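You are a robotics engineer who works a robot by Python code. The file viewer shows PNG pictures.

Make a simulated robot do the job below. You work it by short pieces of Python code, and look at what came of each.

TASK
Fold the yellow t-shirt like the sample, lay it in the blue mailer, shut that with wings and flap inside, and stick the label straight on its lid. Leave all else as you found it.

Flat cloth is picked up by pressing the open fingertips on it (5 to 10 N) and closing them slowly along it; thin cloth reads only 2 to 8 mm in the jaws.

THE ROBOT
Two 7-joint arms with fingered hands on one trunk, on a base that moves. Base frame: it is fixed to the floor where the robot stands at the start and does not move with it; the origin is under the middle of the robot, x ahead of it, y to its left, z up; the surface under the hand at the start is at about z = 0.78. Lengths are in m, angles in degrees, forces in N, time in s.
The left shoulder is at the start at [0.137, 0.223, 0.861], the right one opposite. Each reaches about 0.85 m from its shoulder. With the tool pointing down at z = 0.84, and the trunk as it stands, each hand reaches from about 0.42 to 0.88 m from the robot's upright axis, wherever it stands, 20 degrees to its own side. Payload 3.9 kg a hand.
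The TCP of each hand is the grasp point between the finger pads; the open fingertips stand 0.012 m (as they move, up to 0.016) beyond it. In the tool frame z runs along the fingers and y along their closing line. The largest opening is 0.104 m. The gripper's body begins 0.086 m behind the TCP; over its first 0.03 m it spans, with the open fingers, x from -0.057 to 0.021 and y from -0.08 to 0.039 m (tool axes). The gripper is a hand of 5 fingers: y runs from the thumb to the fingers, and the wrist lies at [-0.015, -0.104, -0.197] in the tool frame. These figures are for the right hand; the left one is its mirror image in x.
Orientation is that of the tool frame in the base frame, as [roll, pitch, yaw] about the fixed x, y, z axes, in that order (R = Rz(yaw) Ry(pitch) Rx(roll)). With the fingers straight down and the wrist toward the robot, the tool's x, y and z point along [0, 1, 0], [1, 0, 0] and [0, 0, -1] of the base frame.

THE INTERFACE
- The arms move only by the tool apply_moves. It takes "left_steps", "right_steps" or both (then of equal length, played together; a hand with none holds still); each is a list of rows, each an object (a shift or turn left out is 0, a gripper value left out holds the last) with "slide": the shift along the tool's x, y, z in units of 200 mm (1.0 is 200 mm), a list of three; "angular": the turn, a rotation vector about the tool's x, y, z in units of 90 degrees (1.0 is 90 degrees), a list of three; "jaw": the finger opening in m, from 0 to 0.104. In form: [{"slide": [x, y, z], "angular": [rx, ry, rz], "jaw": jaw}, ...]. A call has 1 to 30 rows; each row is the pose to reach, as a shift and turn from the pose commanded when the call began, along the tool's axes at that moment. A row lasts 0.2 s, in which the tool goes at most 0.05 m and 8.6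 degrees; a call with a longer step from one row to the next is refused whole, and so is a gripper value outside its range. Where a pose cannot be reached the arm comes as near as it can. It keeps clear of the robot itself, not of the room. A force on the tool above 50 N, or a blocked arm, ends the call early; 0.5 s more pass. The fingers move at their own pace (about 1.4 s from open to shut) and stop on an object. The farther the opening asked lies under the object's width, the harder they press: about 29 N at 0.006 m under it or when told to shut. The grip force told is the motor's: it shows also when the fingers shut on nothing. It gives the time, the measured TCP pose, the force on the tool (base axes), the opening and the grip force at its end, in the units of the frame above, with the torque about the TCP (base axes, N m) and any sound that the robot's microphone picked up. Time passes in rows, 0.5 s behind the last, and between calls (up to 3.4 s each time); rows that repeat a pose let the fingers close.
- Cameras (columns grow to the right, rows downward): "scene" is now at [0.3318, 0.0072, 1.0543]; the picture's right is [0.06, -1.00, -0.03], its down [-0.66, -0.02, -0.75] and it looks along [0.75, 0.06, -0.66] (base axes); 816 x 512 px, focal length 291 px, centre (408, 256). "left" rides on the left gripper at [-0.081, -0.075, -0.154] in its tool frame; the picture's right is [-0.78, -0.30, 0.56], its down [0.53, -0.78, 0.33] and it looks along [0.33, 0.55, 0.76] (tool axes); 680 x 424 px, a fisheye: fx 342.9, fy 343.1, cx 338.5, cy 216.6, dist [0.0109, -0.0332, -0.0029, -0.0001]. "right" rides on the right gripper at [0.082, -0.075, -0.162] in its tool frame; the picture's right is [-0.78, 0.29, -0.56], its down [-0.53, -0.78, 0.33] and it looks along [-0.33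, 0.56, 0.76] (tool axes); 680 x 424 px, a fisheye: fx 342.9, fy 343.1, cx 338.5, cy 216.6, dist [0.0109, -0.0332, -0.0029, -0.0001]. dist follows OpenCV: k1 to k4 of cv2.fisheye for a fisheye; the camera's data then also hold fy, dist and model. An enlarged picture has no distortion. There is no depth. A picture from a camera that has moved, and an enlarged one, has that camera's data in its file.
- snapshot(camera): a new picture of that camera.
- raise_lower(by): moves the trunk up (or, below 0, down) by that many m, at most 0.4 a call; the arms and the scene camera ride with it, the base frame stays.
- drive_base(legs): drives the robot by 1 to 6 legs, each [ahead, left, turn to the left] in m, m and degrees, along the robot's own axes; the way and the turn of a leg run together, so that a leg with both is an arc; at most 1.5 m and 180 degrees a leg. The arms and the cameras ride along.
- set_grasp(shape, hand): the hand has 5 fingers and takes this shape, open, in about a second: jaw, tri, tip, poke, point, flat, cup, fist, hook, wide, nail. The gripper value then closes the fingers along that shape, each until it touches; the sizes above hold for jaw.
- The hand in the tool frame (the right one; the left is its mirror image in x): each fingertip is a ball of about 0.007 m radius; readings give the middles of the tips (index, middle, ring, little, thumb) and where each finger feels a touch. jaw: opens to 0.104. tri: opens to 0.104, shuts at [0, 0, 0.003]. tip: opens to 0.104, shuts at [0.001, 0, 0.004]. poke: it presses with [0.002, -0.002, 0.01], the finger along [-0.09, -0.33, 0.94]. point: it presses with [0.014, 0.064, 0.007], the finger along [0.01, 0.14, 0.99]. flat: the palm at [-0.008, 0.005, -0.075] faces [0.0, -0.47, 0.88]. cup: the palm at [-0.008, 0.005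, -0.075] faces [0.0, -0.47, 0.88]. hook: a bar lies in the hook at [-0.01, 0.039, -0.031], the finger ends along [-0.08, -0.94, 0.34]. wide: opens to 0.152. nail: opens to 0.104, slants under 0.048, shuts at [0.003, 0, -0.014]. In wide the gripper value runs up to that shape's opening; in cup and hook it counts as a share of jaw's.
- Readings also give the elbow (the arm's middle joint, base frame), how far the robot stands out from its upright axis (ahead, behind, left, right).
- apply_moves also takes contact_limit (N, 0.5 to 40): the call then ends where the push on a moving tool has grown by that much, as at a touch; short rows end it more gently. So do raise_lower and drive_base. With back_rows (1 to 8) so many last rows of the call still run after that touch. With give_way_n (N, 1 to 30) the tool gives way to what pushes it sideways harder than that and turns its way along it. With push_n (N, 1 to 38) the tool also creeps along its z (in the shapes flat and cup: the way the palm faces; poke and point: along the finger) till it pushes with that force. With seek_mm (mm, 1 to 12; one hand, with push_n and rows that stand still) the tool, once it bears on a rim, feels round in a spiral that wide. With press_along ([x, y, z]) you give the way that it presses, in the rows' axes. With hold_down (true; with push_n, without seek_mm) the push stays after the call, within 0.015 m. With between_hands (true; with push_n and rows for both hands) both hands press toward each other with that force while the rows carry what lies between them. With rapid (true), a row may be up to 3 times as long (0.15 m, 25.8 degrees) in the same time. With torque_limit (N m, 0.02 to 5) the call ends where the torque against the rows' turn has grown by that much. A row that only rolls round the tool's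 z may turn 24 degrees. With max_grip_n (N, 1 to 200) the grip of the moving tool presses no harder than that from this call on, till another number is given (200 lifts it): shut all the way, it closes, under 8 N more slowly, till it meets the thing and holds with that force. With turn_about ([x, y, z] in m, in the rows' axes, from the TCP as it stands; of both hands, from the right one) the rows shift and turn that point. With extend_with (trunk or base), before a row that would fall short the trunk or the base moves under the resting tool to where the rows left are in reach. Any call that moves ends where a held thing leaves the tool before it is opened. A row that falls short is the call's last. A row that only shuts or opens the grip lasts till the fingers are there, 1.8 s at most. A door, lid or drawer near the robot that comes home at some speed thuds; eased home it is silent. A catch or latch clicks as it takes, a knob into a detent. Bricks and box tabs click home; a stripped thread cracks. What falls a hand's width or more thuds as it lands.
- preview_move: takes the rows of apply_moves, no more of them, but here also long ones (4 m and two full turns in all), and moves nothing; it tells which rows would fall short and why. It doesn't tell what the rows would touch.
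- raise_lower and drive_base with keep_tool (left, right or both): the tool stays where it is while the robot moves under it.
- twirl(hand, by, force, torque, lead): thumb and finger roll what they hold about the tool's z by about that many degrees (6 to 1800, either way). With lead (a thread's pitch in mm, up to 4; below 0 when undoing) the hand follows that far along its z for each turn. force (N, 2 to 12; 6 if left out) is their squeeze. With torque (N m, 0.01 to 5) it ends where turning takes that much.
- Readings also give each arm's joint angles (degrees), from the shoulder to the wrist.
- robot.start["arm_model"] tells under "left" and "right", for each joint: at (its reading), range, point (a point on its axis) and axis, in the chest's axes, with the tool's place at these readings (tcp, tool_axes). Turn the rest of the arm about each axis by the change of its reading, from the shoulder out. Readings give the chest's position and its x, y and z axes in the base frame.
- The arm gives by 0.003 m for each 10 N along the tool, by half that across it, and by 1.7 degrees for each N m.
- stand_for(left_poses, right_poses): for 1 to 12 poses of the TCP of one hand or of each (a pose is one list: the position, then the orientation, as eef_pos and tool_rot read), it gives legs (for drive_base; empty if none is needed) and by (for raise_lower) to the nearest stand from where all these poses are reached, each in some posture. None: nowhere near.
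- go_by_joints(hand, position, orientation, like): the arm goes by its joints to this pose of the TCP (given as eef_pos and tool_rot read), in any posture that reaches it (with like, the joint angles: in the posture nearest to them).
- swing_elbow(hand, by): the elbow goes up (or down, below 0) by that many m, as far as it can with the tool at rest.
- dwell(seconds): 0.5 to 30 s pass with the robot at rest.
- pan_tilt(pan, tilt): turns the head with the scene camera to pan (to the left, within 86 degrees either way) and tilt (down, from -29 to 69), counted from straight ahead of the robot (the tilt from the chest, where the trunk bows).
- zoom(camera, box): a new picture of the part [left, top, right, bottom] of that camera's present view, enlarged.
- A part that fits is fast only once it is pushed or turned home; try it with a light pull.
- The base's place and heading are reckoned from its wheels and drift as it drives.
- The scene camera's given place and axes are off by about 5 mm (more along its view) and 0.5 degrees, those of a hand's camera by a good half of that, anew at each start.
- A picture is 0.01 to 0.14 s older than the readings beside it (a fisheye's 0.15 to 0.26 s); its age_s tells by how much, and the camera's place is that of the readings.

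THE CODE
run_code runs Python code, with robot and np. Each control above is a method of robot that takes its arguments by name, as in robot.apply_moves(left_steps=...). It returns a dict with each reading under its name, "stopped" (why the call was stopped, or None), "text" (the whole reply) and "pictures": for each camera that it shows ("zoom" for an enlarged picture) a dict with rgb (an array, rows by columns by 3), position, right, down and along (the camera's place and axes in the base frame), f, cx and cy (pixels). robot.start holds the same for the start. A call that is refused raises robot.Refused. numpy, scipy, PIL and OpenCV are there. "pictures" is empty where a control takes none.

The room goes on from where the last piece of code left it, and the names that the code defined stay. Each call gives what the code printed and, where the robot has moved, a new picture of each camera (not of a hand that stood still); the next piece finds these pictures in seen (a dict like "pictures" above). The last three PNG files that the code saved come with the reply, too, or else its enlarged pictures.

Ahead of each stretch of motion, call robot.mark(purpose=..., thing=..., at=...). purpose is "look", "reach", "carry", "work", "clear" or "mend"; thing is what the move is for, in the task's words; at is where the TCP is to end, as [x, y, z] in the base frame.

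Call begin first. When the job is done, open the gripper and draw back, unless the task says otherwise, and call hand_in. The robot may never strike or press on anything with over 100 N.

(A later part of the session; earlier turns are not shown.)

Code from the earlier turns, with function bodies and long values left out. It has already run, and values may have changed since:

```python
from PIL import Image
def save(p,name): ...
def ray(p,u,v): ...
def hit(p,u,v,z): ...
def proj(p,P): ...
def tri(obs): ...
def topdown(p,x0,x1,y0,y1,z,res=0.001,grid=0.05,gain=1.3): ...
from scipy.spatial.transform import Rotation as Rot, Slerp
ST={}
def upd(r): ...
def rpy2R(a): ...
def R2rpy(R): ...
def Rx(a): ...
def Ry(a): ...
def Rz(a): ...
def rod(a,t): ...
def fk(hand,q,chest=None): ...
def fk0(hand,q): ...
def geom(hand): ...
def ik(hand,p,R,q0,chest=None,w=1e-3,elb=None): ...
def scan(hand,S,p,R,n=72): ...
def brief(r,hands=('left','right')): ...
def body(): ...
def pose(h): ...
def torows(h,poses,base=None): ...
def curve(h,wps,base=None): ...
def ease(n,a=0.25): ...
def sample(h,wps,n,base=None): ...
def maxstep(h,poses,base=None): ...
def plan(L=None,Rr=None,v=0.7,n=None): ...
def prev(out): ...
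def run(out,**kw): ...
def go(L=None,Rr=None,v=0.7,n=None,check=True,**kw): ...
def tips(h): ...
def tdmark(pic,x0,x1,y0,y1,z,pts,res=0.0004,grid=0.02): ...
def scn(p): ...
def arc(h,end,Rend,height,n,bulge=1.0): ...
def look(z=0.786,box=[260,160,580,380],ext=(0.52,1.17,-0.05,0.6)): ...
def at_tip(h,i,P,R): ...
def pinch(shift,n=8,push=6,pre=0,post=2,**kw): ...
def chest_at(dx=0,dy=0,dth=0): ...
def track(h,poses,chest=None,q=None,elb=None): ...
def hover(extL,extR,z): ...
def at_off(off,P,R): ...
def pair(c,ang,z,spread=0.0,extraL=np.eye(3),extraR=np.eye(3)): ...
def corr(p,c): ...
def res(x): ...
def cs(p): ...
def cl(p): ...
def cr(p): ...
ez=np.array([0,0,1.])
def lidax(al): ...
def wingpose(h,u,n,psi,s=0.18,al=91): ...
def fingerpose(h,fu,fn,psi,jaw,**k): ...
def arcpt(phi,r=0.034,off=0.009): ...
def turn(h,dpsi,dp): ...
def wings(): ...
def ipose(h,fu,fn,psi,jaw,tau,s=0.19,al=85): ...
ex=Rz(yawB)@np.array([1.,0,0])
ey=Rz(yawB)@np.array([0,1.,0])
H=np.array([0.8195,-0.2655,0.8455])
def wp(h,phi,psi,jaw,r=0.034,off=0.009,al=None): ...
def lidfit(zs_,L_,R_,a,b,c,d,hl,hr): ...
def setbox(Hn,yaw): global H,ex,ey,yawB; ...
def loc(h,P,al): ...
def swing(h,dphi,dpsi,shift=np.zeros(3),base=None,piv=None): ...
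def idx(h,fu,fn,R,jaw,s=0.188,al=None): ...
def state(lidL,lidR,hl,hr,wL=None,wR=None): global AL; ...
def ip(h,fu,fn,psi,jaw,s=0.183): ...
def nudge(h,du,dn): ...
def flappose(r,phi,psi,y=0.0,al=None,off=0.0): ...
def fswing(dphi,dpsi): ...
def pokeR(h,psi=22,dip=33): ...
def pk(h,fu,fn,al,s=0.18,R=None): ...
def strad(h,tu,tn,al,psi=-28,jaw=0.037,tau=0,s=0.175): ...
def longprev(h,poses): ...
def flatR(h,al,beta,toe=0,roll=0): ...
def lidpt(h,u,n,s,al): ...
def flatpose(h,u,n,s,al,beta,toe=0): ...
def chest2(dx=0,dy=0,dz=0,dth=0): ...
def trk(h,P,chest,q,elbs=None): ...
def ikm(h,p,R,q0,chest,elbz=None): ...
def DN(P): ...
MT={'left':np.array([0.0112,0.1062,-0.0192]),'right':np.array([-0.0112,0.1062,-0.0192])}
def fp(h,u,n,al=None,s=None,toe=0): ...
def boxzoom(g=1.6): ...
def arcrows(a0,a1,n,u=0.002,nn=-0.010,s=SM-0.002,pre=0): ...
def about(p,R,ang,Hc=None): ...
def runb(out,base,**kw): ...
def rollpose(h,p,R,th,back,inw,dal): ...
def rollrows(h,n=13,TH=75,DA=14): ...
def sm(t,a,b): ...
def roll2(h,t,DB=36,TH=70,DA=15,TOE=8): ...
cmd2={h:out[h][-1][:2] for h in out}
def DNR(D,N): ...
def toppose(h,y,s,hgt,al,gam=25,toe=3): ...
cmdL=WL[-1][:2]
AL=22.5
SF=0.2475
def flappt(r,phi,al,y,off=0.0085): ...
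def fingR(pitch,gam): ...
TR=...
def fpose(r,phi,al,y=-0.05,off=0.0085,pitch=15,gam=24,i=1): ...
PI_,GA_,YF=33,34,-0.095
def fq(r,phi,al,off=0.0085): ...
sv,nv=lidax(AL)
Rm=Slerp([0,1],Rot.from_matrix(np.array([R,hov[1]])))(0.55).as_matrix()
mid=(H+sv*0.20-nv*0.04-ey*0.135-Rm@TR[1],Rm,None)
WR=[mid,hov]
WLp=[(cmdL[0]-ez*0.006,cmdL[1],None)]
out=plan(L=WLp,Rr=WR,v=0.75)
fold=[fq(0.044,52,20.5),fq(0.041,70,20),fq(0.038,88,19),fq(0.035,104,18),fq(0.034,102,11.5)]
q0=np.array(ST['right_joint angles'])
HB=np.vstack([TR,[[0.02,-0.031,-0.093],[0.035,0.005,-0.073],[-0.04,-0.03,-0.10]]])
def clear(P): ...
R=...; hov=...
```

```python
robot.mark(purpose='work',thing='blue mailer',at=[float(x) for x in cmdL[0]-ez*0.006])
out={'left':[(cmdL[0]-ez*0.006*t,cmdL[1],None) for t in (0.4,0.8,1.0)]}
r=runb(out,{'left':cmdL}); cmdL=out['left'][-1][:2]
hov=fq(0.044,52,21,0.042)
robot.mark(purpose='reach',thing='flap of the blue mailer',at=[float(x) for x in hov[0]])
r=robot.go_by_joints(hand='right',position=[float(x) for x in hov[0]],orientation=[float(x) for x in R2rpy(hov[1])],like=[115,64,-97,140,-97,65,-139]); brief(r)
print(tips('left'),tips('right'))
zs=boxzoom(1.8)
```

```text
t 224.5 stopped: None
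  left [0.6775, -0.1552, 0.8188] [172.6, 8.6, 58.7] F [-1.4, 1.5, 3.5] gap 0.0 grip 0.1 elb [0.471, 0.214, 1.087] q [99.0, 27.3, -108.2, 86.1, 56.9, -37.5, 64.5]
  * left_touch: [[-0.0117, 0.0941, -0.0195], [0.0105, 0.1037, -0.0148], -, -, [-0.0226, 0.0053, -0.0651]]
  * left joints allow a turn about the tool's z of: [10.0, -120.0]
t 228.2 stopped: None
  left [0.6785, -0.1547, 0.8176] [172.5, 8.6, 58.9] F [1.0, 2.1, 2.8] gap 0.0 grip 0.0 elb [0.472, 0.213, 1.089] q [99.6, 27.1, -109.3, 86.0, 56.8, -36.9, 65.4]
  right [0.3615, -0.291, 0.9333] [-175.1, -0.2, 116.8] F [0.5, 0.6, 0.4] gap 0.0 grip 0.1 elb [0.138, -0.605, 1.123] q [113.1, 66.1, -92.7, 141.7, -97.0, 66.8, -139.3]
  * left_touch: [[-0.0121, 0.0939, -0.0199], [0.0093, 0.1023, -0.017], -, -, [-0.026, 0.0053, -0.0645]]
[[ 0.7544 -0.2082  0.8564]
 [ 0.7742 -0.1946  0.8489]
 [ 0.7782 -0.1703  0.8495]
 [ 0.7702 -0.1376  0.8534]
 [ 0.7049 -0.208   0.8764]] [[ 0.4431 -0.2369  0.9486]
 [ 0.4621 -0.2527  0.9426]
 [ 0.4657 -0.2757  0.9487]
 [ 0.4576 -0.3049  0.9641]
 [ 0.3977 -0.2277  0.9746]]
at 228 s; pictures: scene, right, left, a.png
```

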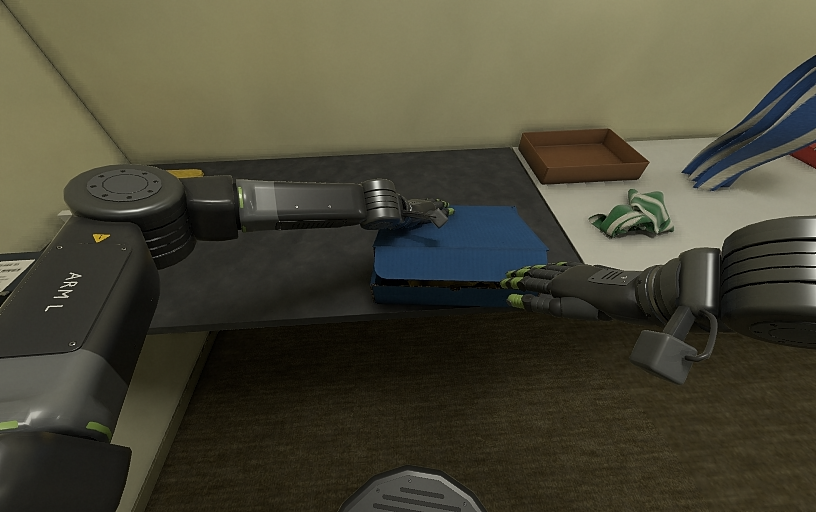

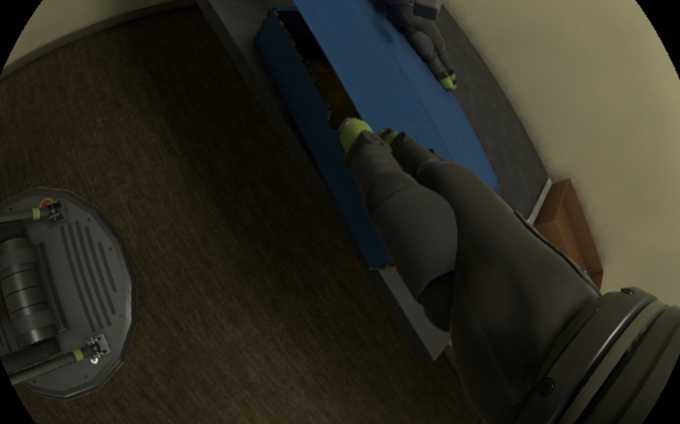

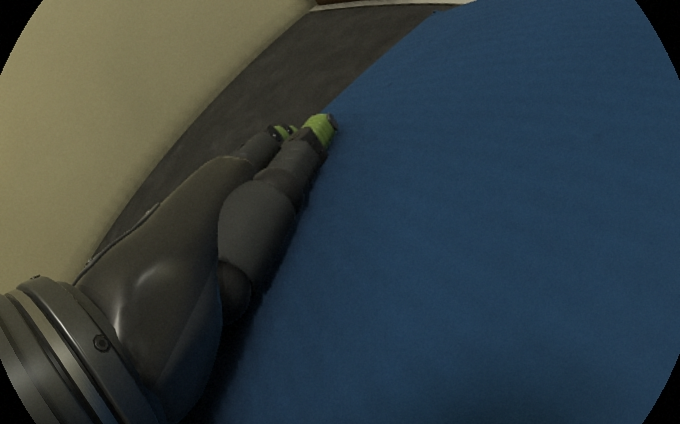

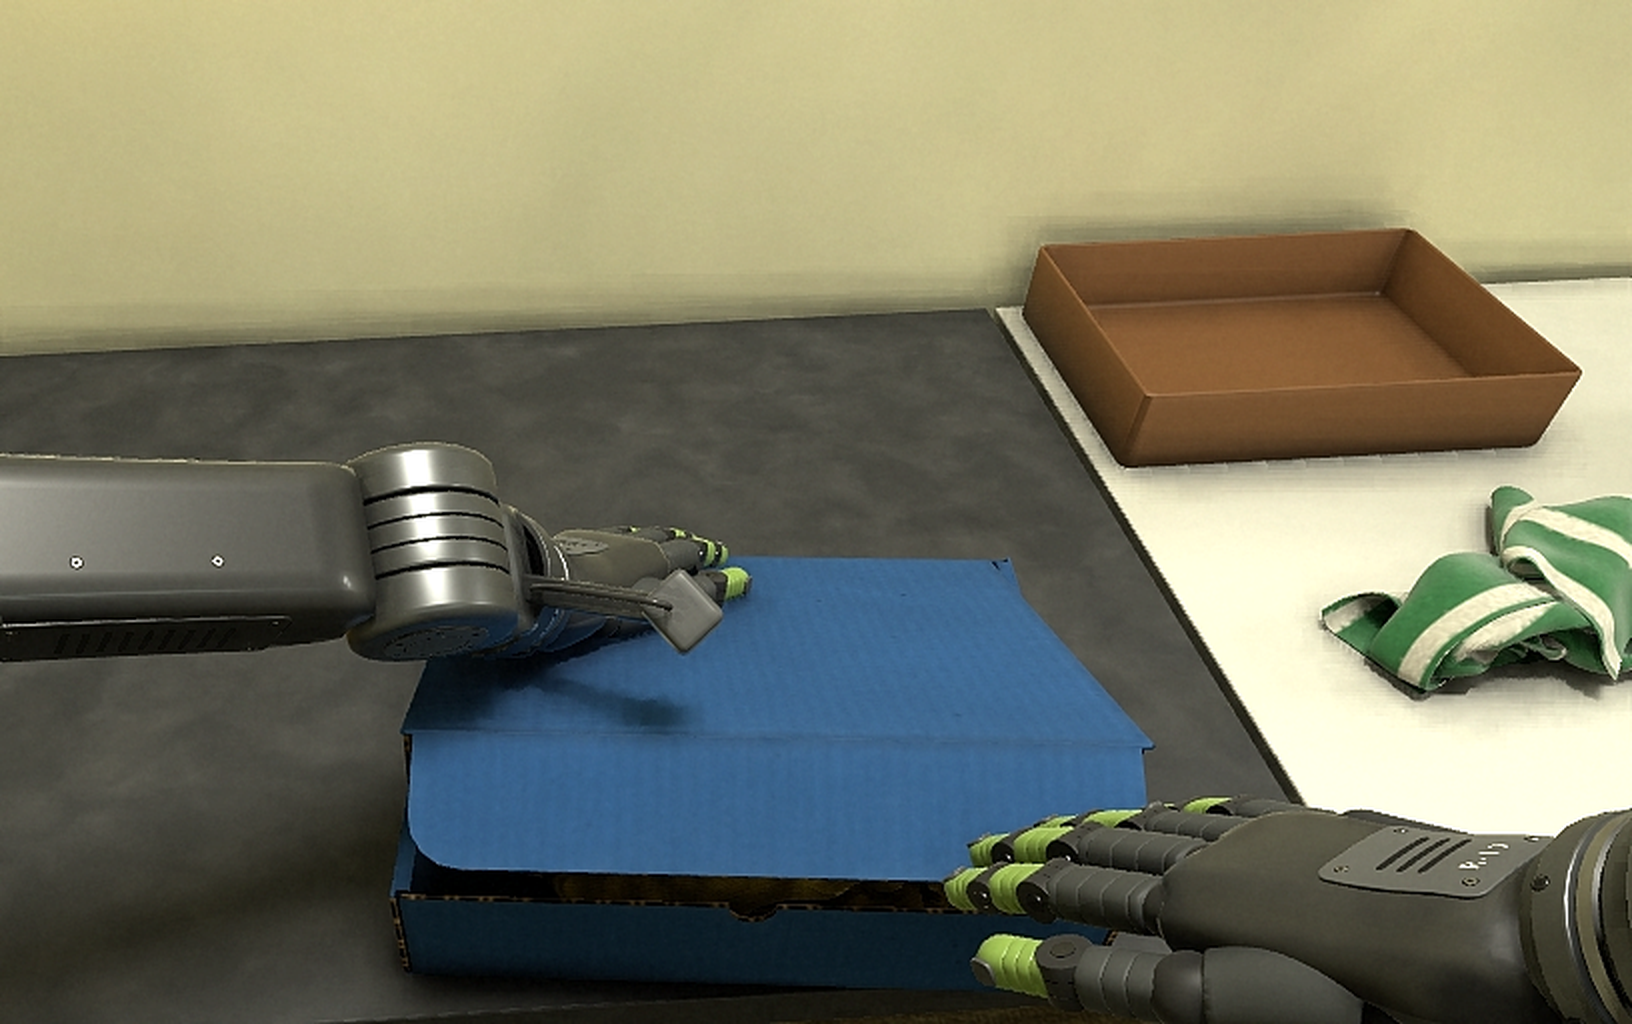

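```python
Z=cs(zs)
def lidang(Z,pts):
    o_=[]
    for u,v in pts:
        o,d=ray(Z,u,v); als=np.arange(-3,45,0.05); w=np.cross(d,ey); w/=np.linalg.norm(w)
        e=[abs((H+lidax(a)[0]*SF-o)@w) for a in als]; o_.append(als[int(np.argmin(e))])
    return o_
print(lidang(Z,[(403/2,733/2),(1154/2,747/2)]), lidang(Z,[(400/2,711/2),(1159/2,727/2)]),hit(Z,390/2,893/2,0.8455),hit(Z,1012/2,560/2,0.8455))
YF=-0.045
fold=[fq(0.044,52,20.3,0.02),fq(0.044,52,20.3),fq(0.042,64,20),fq(0.040,77,19.5),fq(0.038,90,19),fq(0.035,105,18.5)]
Qt=Rot.from_rotvec(ey*np.radians(1.2)).as_matrix(); piv=cmdL[0]+cmdL[1]@MT['left']
Lp=(piv+Qt@(cmdL[0]-piv)-ez*0.003,Qt@cmdL[1],None)
out=plan(Rr=fold[:2],v=0.5); n0=len(out['right'])
out['right']+=sample('right',fold[2:],9,base=fold[1][:2])
out['left']=[(cmdL[0]+(Lp[0]-cmdL[0])*min(1,(i+1)/3),Slerp([0,1],Rot.from_matrix(np.array([cmdL[1],Lp[1]])))(min(1,(i+1)/3)).as_matrix(),None) for i in range(len(out['right']))]
print(n0,maxstep('right',out['right'])); r=prev(out)
```

```text
[np.float64(20.24999999999992), np.float64(20.549999999999915)] [np.float64(22.54999999999991), np.float64(22.59999999999991)] [ 0.5384 -0.0226  0.8455] [ 0.7473 -0.3808  0.8455]
4 0.4576440173049891
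preview: every row is in reach
left fingertips at the last pose, as now bent (base frame): [[0.754, -0.205, 0.845], [0.773, -0.192, 0.837], [0.777, -0.168, 0.837], [0.768, -0.136, 0.844], [0.705, -0.206, 0.867]]
right fingertips at the last pose, as now bent (base frame): [[0.495, -0.193, 0.889], [0.514, -0.21, 0.884], [0.517, -0.233, 0.889], [0.508, -0.262, 0.904], [0.45, -0.185, 0.916]]
at 228 s; pictures: scene
```

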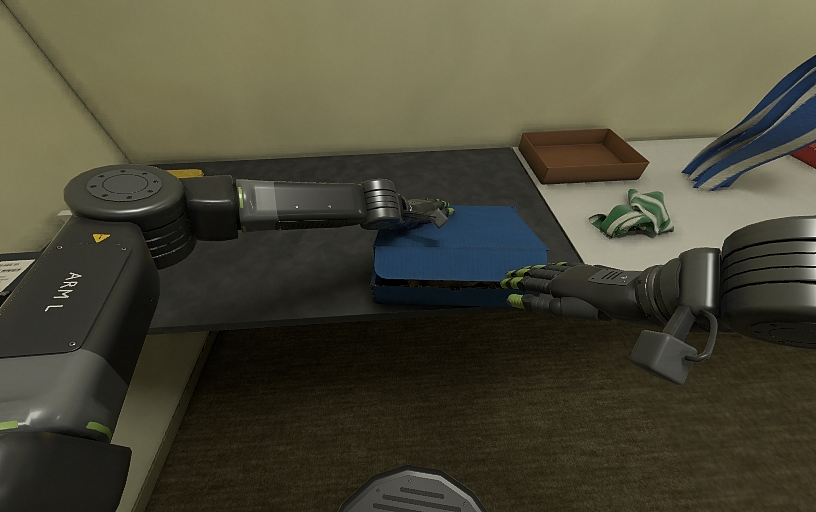

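```python
fold=[fq(0.042,52,20.3,0.02),fq(0.042,52,20.3),fq(0.040,64,20.3),fq(0.039,78,20)]
out=plan(Rr=fold[:2],v=0.5)
out['right']+=sample('right',fold[2:],5,base=fold[1][:2])
out['left']=[(cmdL[0]+(Lp[0]-cmdL[0])*min(1,(i+1)/3),Slerp([0,1],Rot.from_matrix(np.array([cmdL[1],Lp[1]])))(min(1,(i+1)/3)).as_matrix(),None) for i in range(len(out['right']))]
robot.mark(purpose='work',thing='flap of the blue mailer',at=[float(x) for x in fold[-1][0]])
r=runb(out,{'left':cmdL}); cmdL=Lp[:2]; cmdR=fold[-1][:2]
print(np.round((tips('right')-H)@np.array([ex,ey,ez]).T,4))
zs=boxzoom(1.8)
```

```text
t 230.6 stopped: None
  right [0.398, -0.2461, 0.8863] [-175.5, 0.6, 116.7] F [-3.6, -0.3, 2.6] gap 0.0 grip 0.1 elb [0.212, -0.578, 1.11] q [105.0, 52.9, -96.3, 137.3, -112.3, 64.9, -128.5]
  left [0.6782, -0.1547, 0.8173] [173.0, 8.9, 58.9] F [0.8, 2.4, 2.8] gap 0.0 grip 0.1 elb [0.472, 0.212, 1.089] q [99.6, 27.0, -109.3, 85.5, 58.2, -36.7, 64.4]
  * left_touch: [[-0.0122, 0.0939, -0.02], [0.0098, 0.1017, -0.0168], [0.0325, 0.0926, -0.0197], -, -]
  * right_touch: [-, -, [-0.0362, 0.1041, -0.0209], -, -]
  * left joints allow a turn about the tool's z of: [10.0, -120.0]
  * right joints allow a turn about the tool's z of: [330.0, -20.0]
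[[-0.2877 -0.0104  0.0566]
 [-0.2664 -0.0222  0.0519]
 [-0.2635 -0.045   0.0565]
 [-0.265  -0.0759  0.073 ]
 [-0.3343 -0.0068  0.082 ]]
at 231 s; pictures: scene, right, a.png
```

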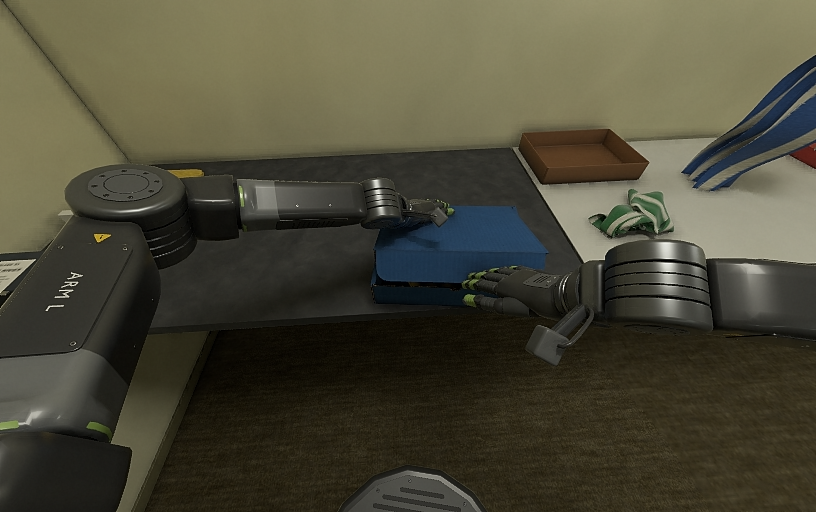

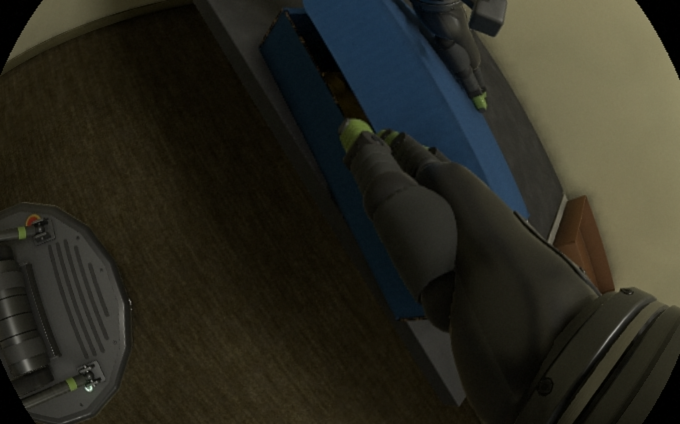

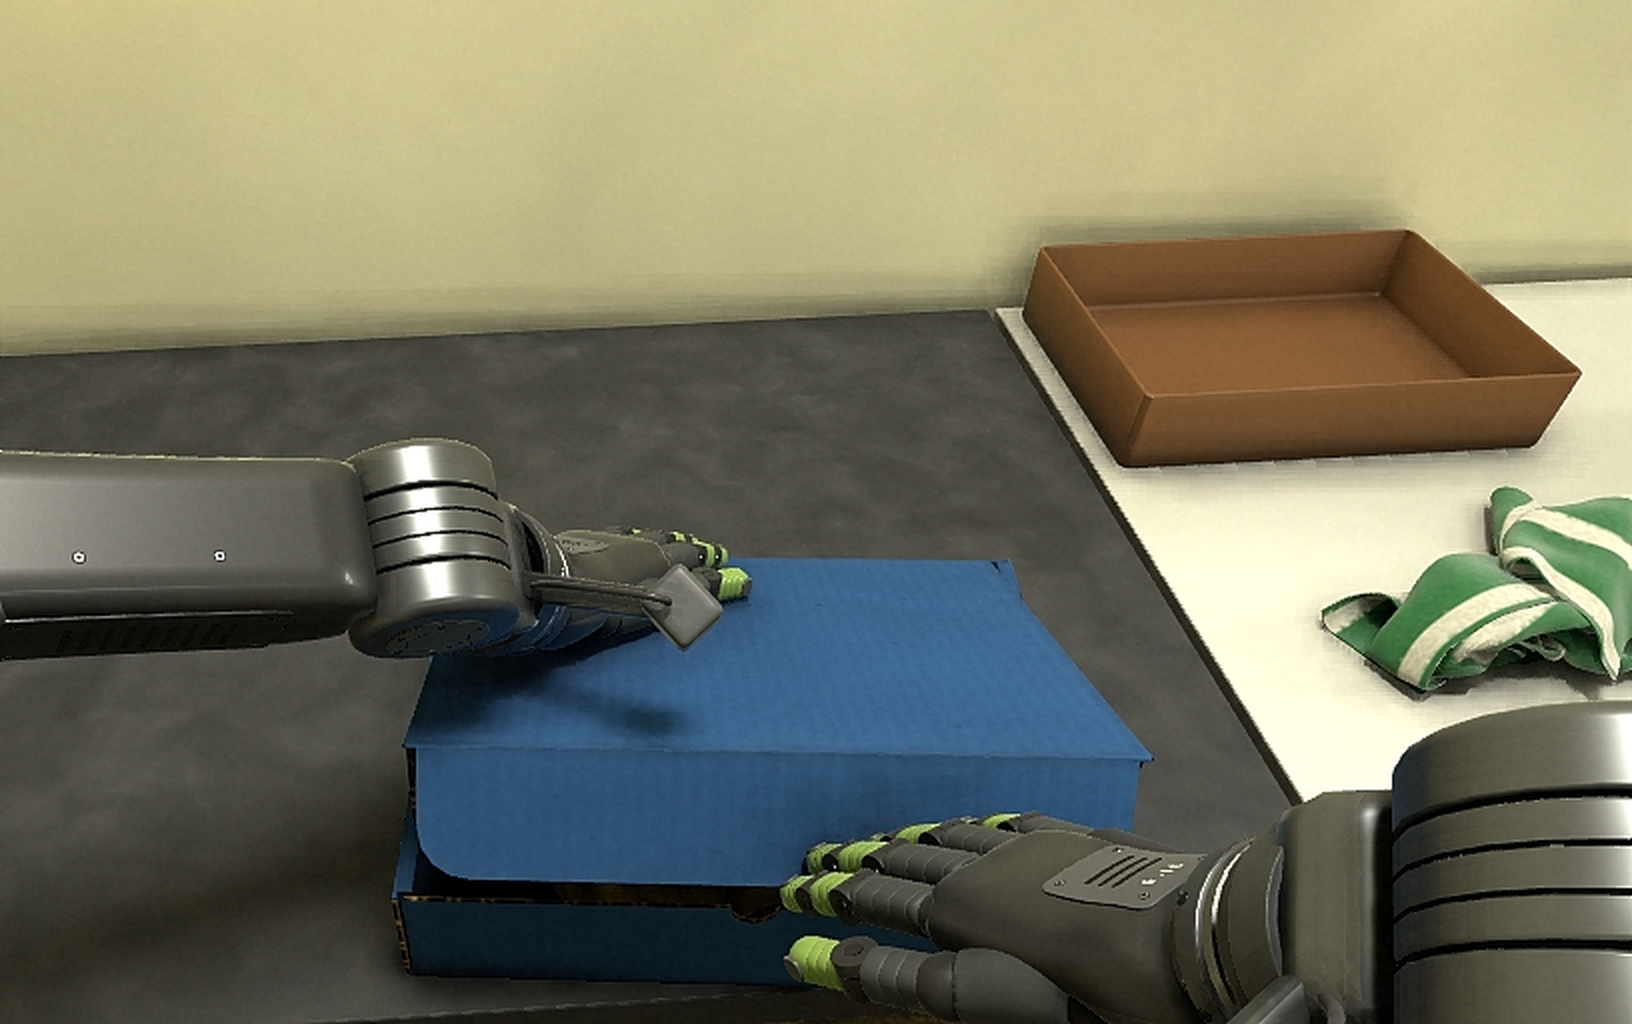

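```python
Z=cs(zs); a_=lidang(Z,[(404/2,745/2),(1153/2,760/2)]); print(a_,hit(Z,391/2,894/2,0.8455)); al=np.mean(a_)
def flapfit(cam,pts,al):
    res=[]
    for u,v in pts:
        o,d=ray(cam,u,v); w=np.cross(d,ey); w/=np.linalg.norm(w); ph=np.arange(40,125,1.0)
        e=np.array([(flappt(0.057,f,al,0,0.0)-o)@w for f in ph]); res.append([float(ph[i]) for i in range(len(ph)-1) if e[i]*e[i+1]<=0]+['min %.4f at %d'%(abs(e).min(),ph[abs(e).argmin()])])
    return res
print(flapfit(Z,[(600/2,883/2)],al))
zr=robot.zoom(camera='right', box=[240,0,440,200])['pictures']['zoom']; Image.fromarray(np.asarray(zr['rgb'])).point(lambda v:min(255,int(v*2.2))).save('c.png')
# flap angle from the ring tip
P=tips('right')[2]; l=loc('right',P,al); ds,dn=l[2]-SF,l[1]; rr=np.hypot(ds,dn); print('r',rr,'phi',np.degrees(np.arctan2(dn,ds)+np.arcsin(0.0085/rr)))
```

```text
[np.float64(18.89999999999992), np.float64(19.19999999999992)] [ 0.5376 -0.0228  0.8455]
[[43.0, 69.0, 'min 0.0001 at 44']]
r 0.038259543218634846 phi 71.29345704322303
at 231 s; pictures: c.png
```

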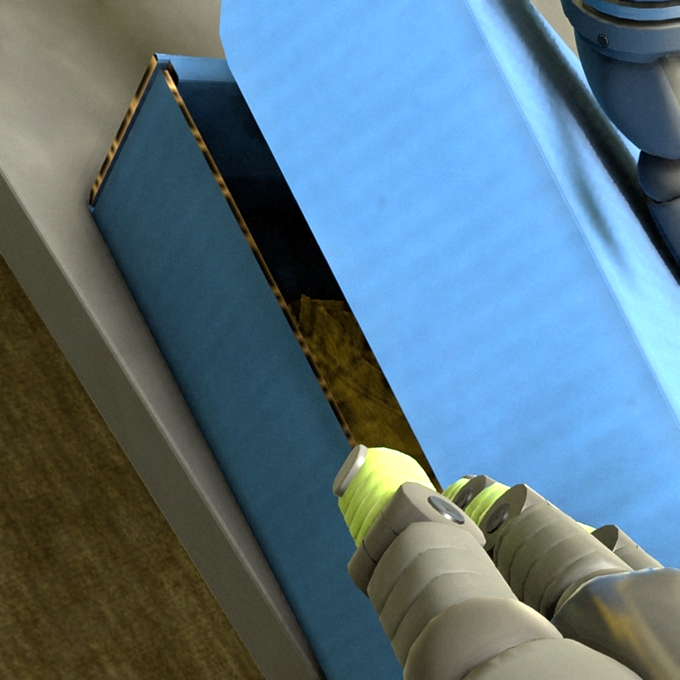

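```python
fold=[fq(0.037,94,19.5),fq(0.034,113,18.8)]
out={'right':sample('right',fold,6,base=cmdR)}
robot.mark(purpose='work',thing='flap of the blue mailer',at=[float(x) for x in fold[-1][0]])
r=runb(out,{'right':cmdR}); brief(r,('left',)); cmdR=fold[-1][:2]
print(np.round((tips('right')-H)@np.array([ex,ey,ez]).T,4))
zs=boxzoom(1.8)
zr=robot.zoom(camera='right', box=[220,0,420,200])['pictures']['zoom']; Image.fromarray(np.asarray(zr['rgb'])).point(lambda v:min(255,int(v*2.2))).save('c.png')
```

```text
t 232.3 stopped: None
  right [0.4165, -0.2479, 0.8755] [-175.7, 0.5, 116.7] F [-7.2, 0.3, 2.5] gap 0.0 grip 0.1 elb [0.218, -0.575, 1.103] q [103.1, 51.7, -97.0, 133.6, -113.7, 63.1, -130.5]
  * left_touch: [[-0.0117, 0.0938, -0.02], [0.0099, 0.1019, -0.0147], [0.0325, 0.092, -0.0209], -, -]
  * right_touch: [-, -, [-0.0364, 0.1034, -0.0193], -, -]
  * right joints allow a turn about the tool's z of: [330.0, -20.0]
t 232.3 stopped: None
  left [0.6795, -0.1545, 0.8181] [173.0, 8.7, 59.1] F [3.9, 1.0, 2.9] gap 0.096 grip 0.0 elb [0.472, 0.212, 1.089] q [99.7, 26.9, -109.3, 85.2, 58.4, -36.9, 64.3]
  * left_touch: [[-0.0117, 0.0938, -0.02], [0.0099, 0.1019, -0.0147], [0.0325, 0.092, -0.0209], -, -]
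  * right_touch: [-, -, [-0.0364, 0.1034, -0.0193], -, -]
  * right joints allow a turn about the tool's z of: [330.0, -20.0]
[[-0.2691 -0.0099  0.0462]
 [-0.2479 -0.0216  0.0414]
 [-0.2443 -0.0455  0.0452]
 [-0.2465 -0.0754  0.0623]
 [-0.3158 -0.0064  0.0714]]
at 232 s; pictures: scene, right, left, a.png, c.png
```

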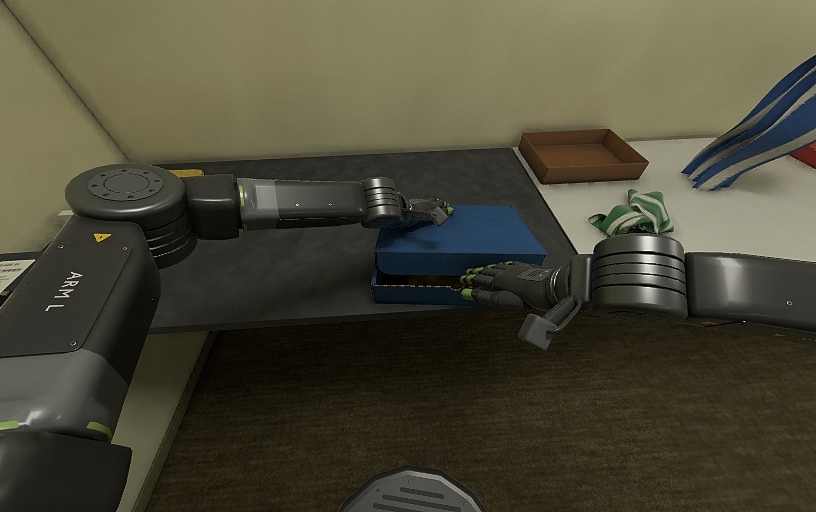

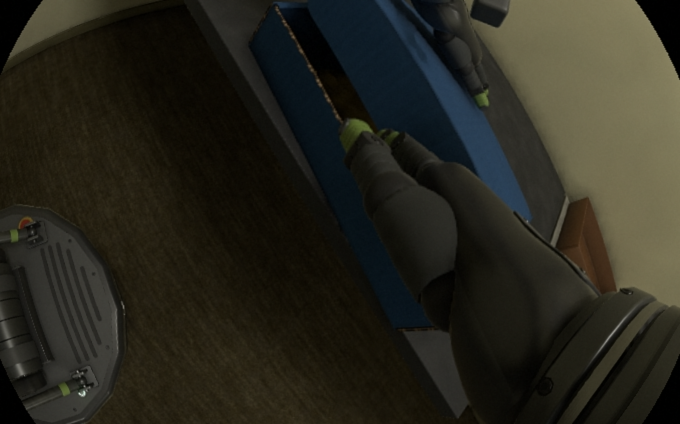

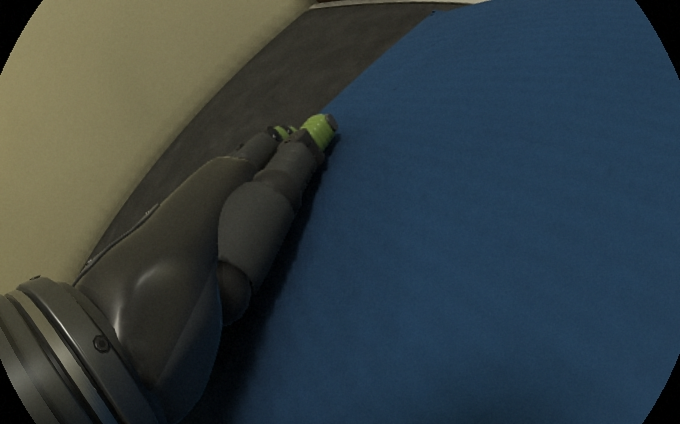

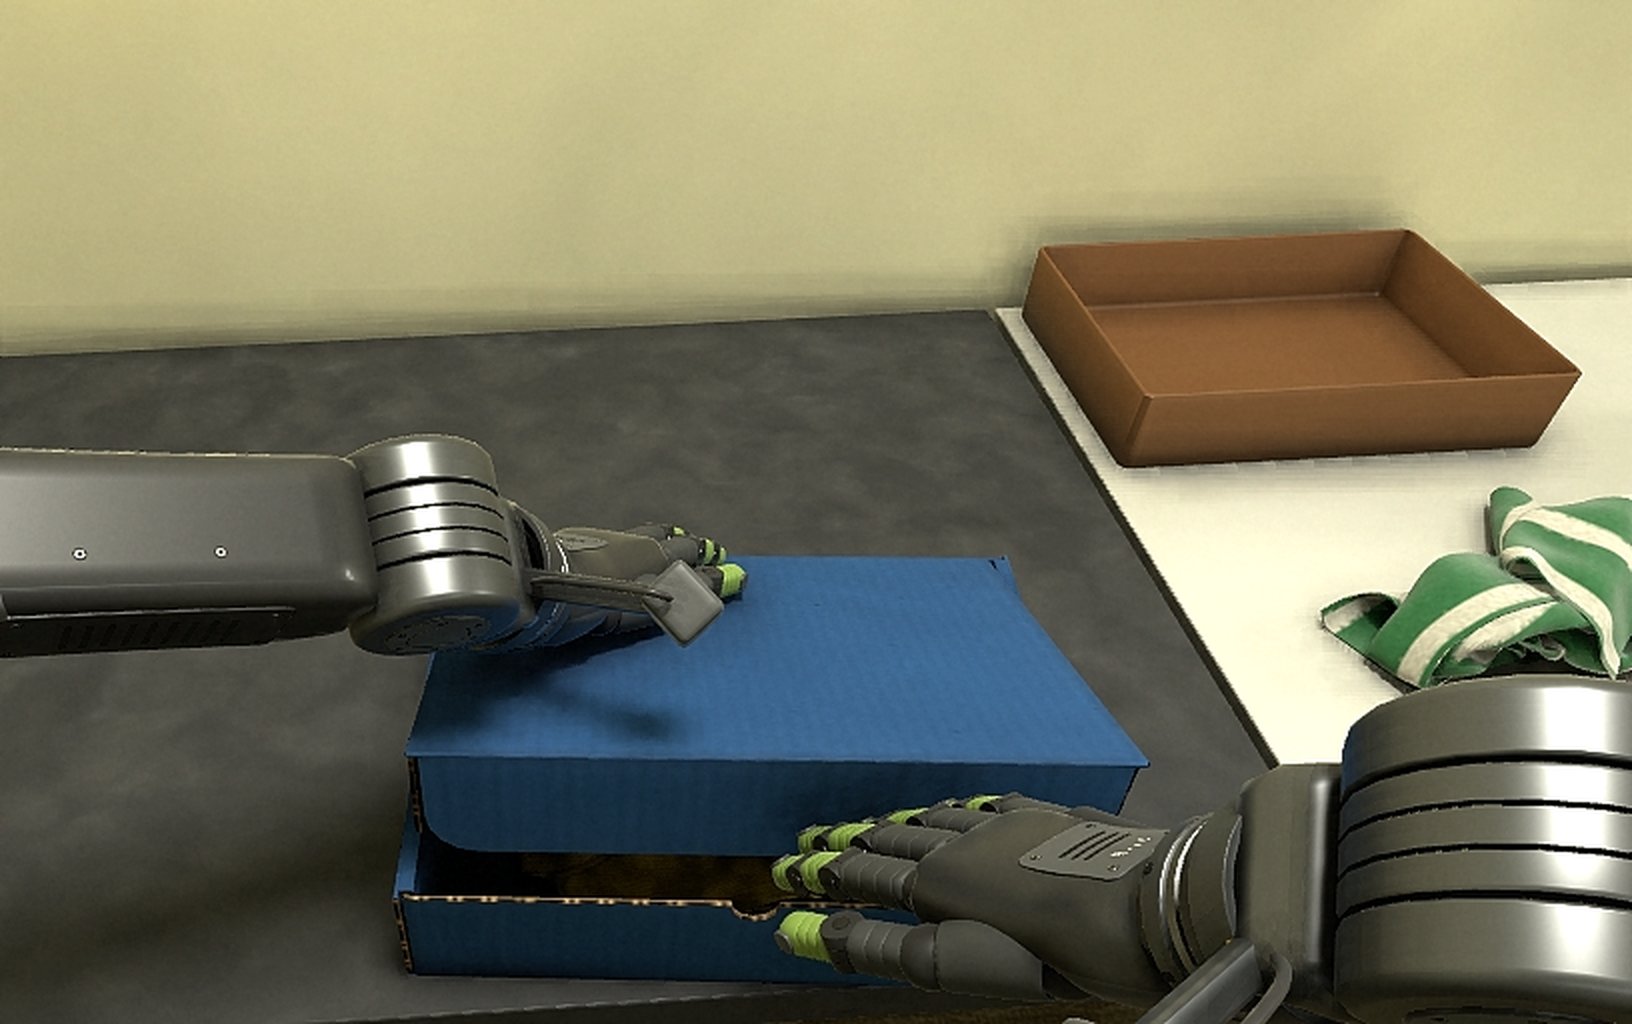

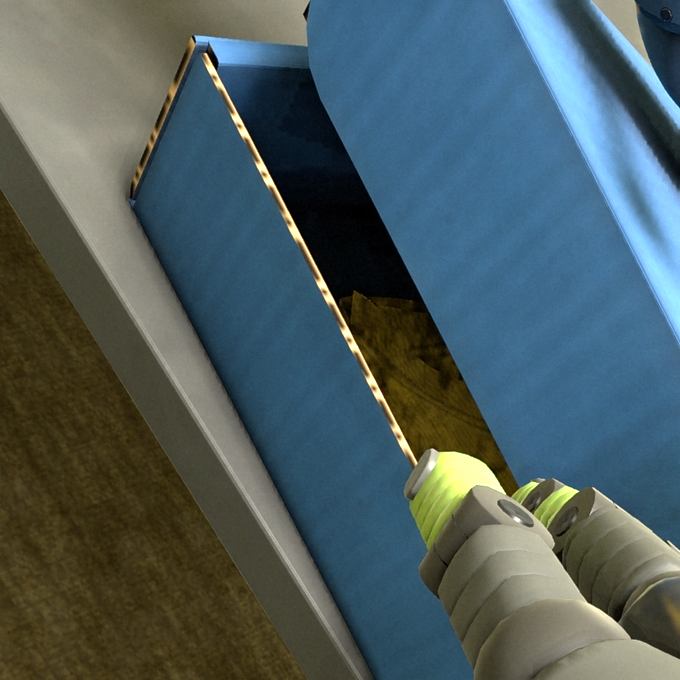

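```python
Z=cs(zs); ZR=cr(zr)
def line2(obs):
    """point (along ex, z) rel. H of a line parallel to ey seen in several pictures"""
    A=[];b=[]
    for cam,u,v in obs:
        o,d=ray(cam,u,v); w=np.cross(d,ey); w/=np.linalg.norm(w); A.append([w@ex,w@ez]); b.append(w@(o-H))
    x=np.linalg.lstsq(np.array(A),np.array(b),rcond=None)[0]; return np.round(x,4)
tipl=line2([(Z,600/2,853/2),(ZR,430,310)]); wall=line2([(Z,600/2,901/2),(ZR,333,312)]); cre=line2([(Z,600/2,757/2),(ZR,620,210)])
print('tip',tipl,np.hypot(*tipl),'wall',wall,'crease',cre,np.hypot(*cre),np.degrees(np.arctan2(cre[1],-cre[0])))
a_=lidang(Z,[(407/2,754/2),(1149/2,767/2)]); print(a_); al=np.mean(a_)
print(flapfit(Z,[(600/2,853/2)],al),flapfit(ZR,[(430,310)],al))
P=tips('right')[2]; l=loc('right',P,al); ds,dn=l[2]-SF,l[1]; rr=np.hypot(ds,dn); print('r',rr,'phi',np.degrees(np.arctan2(dn,ds)+np.arcsin(0.0085/rr)))
```

```text
tip [-0.2424  0.0224] 0.24343278333042984 wall [-0.2467 -0.0074] crease [-0.2407  0.0827] 0.2545108642081905 18.961758987316184
[np.float64(17.949999999999925), np.float64(18.399999999999924)]
[[102.0, 'min 0.0003 at 102']] [[103.0, 'min 0.0001 at 103']]
r 0.03328101846694999 phi 107.10502017121065
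at 232 s; pictures: none, as the robot has not moved
```

```python
ring=cmdR[0]+cmdR[1]@TR[2]
ts=ease(7)
out={'right':[(cmdR[0]+about(ring,np.eye(3),7.0*t)[0]-ring,cmdR[1],None) for t in ts],'left':[about(*cmdL,8.0*t)+(None,) for t in ts]}
r=prev(out)
if 'every row is in reach' in r['text']:
    robot.mark(purpose='work',thing='flap of the blue mailer',at=[float(x) for x in out['right'][-1][0]])
    r=runb(out,{'right':cmdR,'left':cmdL}); cmdR=out['right'][-1][:2]; cmdL=out['left'][-1][:2]
    print(np.round((tips('right')-H)@np.array([ex,ey,ez]).T,4))
    zs=boxzoom(1.8)
    zr=robot.zoom(camera='right', box=[220,0,420,200])['pictures']['zoom']; Image.fromarray(np.asarray(zr['rgb'])).point(lambda v:min(255,int(v*2.2))).save('c.png')
```

```text
preview: every row is in reach
left fingertips at the last pose, as now bent (base frame): [[0.751, -0.205, 0.84], [0.772, -0.192, 0.835], [0.775, -0.169, 0.834], [0.768, -0.136, 0.841], [0.701, -0.204, 0.857]]
right fingertips at the last pose, as now bent (base frame): [[0.498, -0.194, 0.859], [0.517, -0.209, 0.854], [0.518, -0.233, 0.857], [0.511, -0.262, 0.874], [0.453, -0.185, 0.886]]
t 234.3 stopped: None
  right [0.413, -0.2477, 0.844] [-175.2, 0.3, 116.6] F [-5.7, -0.1, -0.6] gap 0.0 grip 0.1 elb [0.22, -0.574, 1.089] q [99.4, 51.3, -100.2, 133.5, -119.9, 61.1, -128.5]
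  left [0.6836, -0.1548, 0.8053] [166.0, 5.8, 58.4] F [1.4, 2.3, 4.4] gap 0.0 grip 0.0 elb [0.469, 0.22, 1.064] q [94.4, 28.4, -106.7, 88.5, 38.6, -37.9, 75.0]
  * left_touch: [[-0.0128, 0.0941, -0.0202], [0.0094, 0.1017, -0.0158], -, -, [-0.0315, 0.0303, -0.0552]]
  * right_touch: [-, -, [-0.0372, 0.106, -0.0251], -, -]
  * left joints allow a turn about the tool's z of: [20.0, -130.0]
  * right joints allow a turn about the tool's z of: [320.0, -20.0]
[[-0.2724 -0.0102  0.0139]
 [-0.2512 -0.022   0.0089]
 [-0.2451 -0.0455  0.0175]
 [-0.2497 -0.0757  0.0299]
 [-0.3188 -0.0066  0.0395]]
at 234 s; pictures: scene, right, left, a.png, c.png
```

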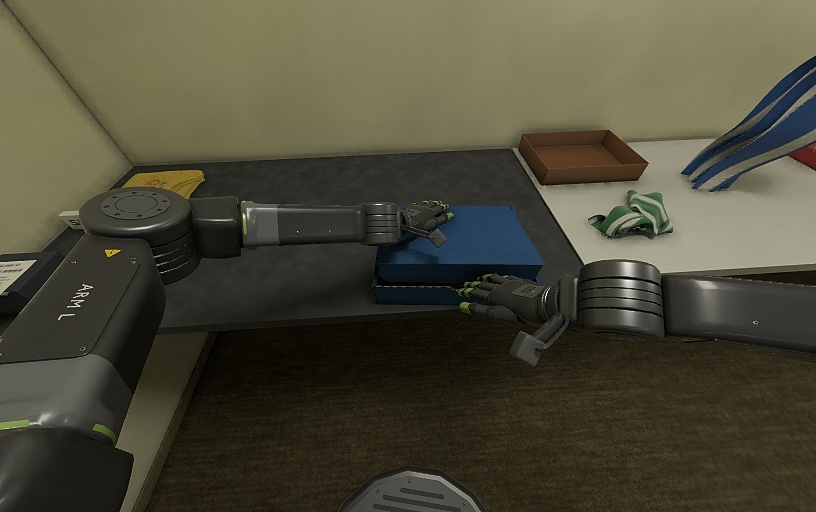

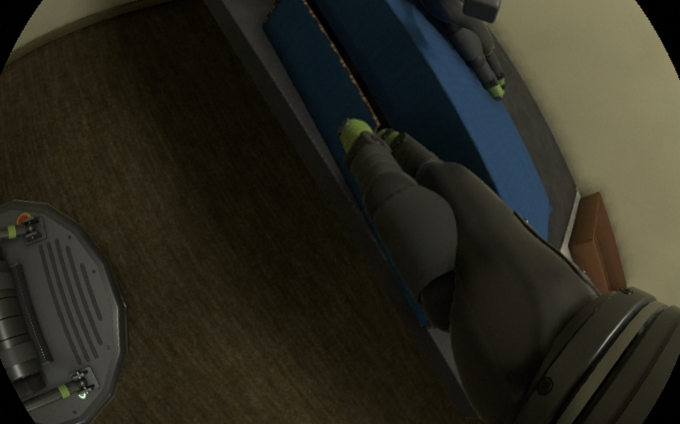

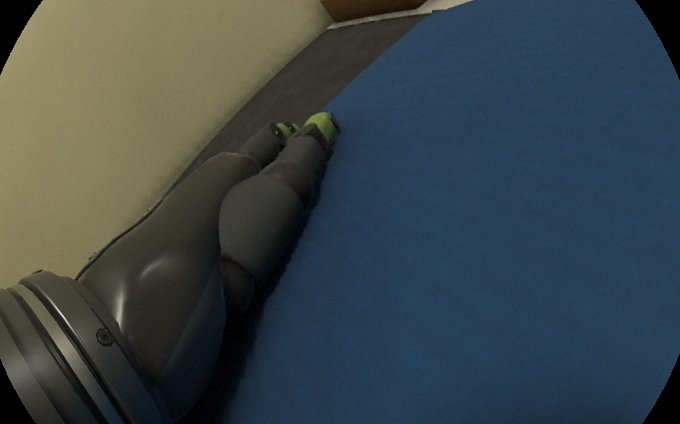

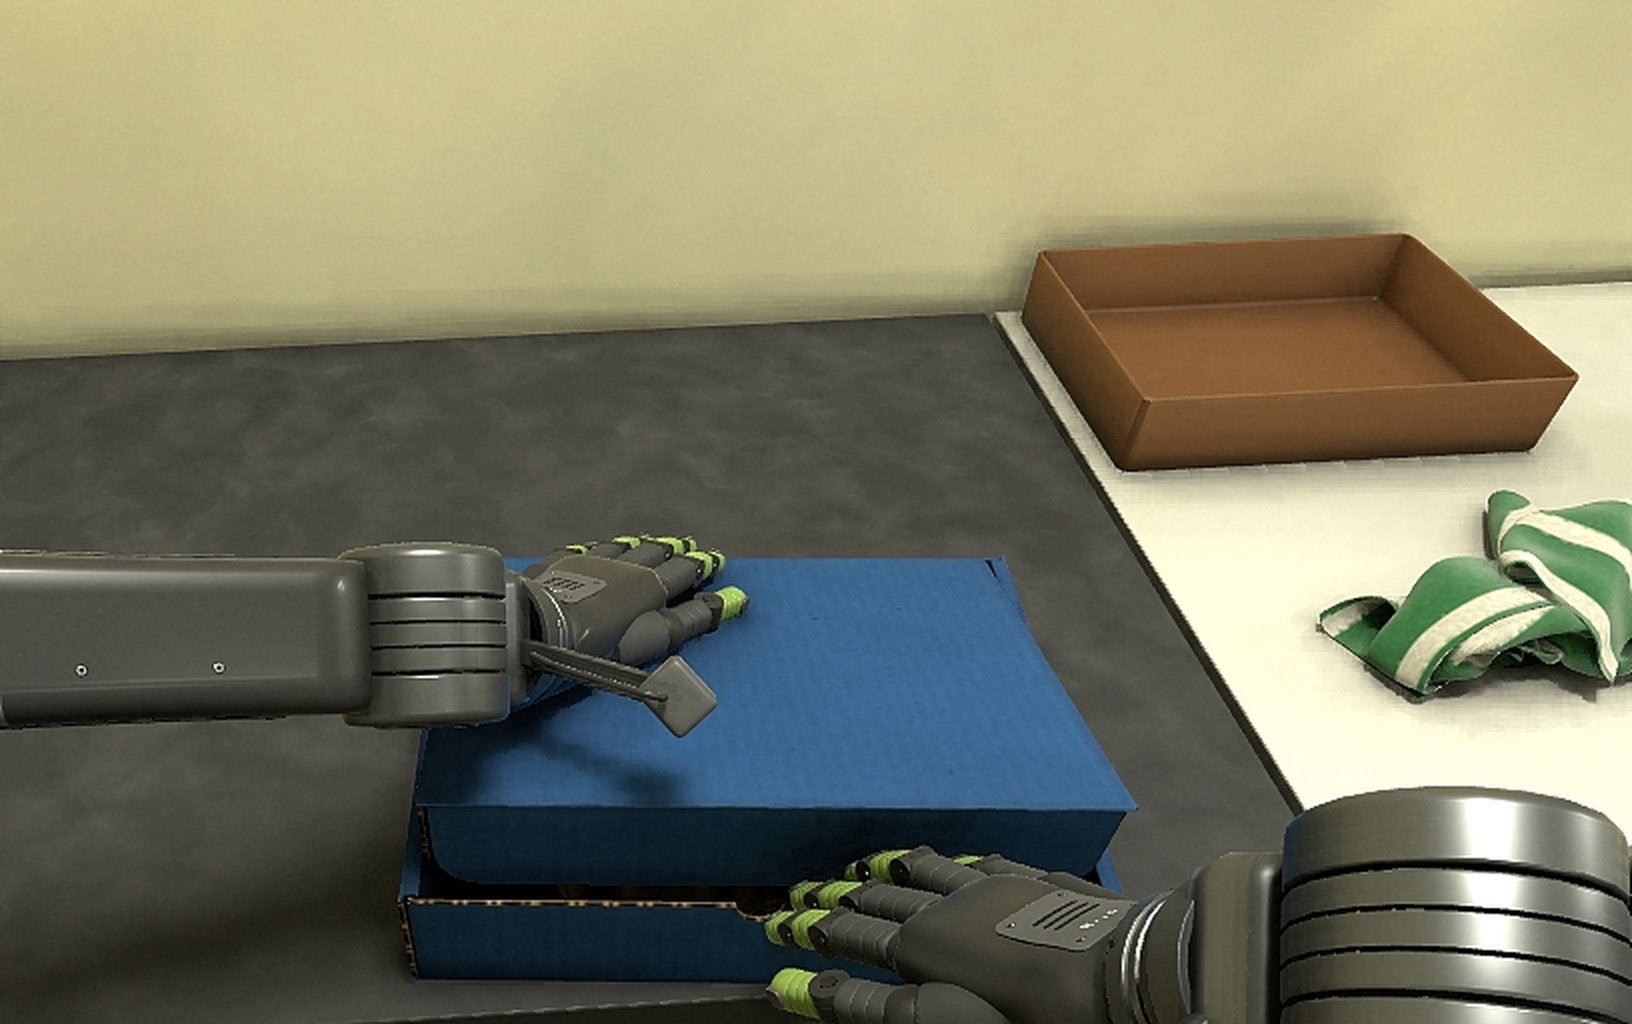

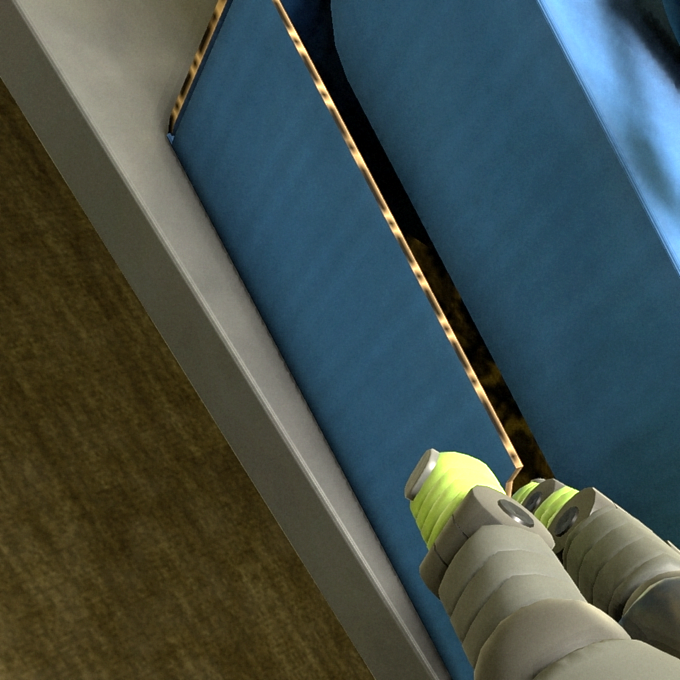

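```python
Z=cs(zs); ZR=cr(zr)
a_=lidang(Z,[(415/2,805/2),(1137/2,808/2)]); print(a_,hit(Z,399/2,898/2,0.8455),hit(Z,1003/2,558/2,0.8455)); al=np.mean(a_)
print(flapfit(Z,[(600/2,885/2)],al),flapfit(ZR,[(450,275)],al))
for f in(100,105,110): P=flappt(0.057,f,al,0,0)-H; print(f,round(P@ex,4),round(P[2],4))
print('wall',(hit(Z,600/2,903/2,0.8455)-H)@ex,(hit(ZR,400,230,0.8455)-H)@ex)
print(np.round(loc('left',tips('left'),al),4))
```

```text
[np.float64(12.399999999999945), np.float64(14.24999999999994)] [ 0.5367 -0.0263  0.8455] [ 0.7532 -0.3781  0.8455]
[[102.0, 'min 0.0002 at 103']] [[99.0, 'min 0.0001 at 100']]
100 -0.2441 0.0001
105 -0.2392 0.0001
110 -0.2342 0.0004
wall -0.251641091297115 -0.2538607927366701
[[-0.1403 -0.0047  0.0159]
 [-0.1256 -0.0048 -0.0046]
 [-0.1005 -0.0052 -0.0059]
 [-0.0703 -0.0056  0.008 ]
 [-0.147  -0.0076  0.0676]]
at 234 s; pictures: none, as the robot has not moved
```

```python
setbox([0.7685,-0.2195,0.8455],-6.2)
ts=ease(5)
out={'right':[(cmdR[0]-ex*0.004*max(0,(t-0.3)/0.7),cmdR[1],None) for t in ts],'left':[about(*cmdL,4.5*t)+(None,) for t in ts]}
robot.mark(purpose='work',thing='lid of the blue mailer',at=[float(x) for x in out['left'][-1][0]])
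r=runb(out,{'right':cmdR,'left':cmdL}); cmdR=out['right'][-1][:2]; cmdL=out['left'][-1][:2]
print(np.round((tips('right')-H)@np.array([ex,ey,ez]).T,4))
zs=boxzoom(1.8)
```

```text
t 235.7 stopped: None
  right [0.4084, -0.2469, 0.8439] [-174.7, 0.2, 116.7] F [-4.1, 0.8, -1.4] gap 0.0 grip 0.0 elb [0.22, -0.574, 1.089] q [99.4, 51.4, -100.2, 134.0, -119.6, 61.4, -128.4]
  left [0.6867, -0.1562, 0.801] [162.2, 4.2, 58.0] F [-0.1, 2.5, 8.5] gap 0.096 grip 0.1 elb [0.467, 0.222, 1.049] q [91.3, 28.8, -104.8, 89.3, 29.6, -38.9, 78.6]
  * left_touch: [[-0.0111, 0.0924, -0.0187], [0.01, 0.1018, -0.0136], -, -, [-0.0219, 0.0041, -0.0666]]
  * right_touch: [-, -, [-0.0373, 0.1035, -0.0218], -, -]
  * left joints allow a turn about the tool's z of: [40.0, -140.0]
  * right joints allow a turn about the tool's z of: [320.0, -20.0]
[[-0.2796 -0.0035  0.0129]
 [-0.2586 -0.0157  0.0079]
 [-0.2549 -0.039   0.0123]
 [-0.2579 -0.0694  0.0291]
 [-0.3257  0.001   0.039 ]]
at 236 s; pictures: scene, right, left, a.png
```

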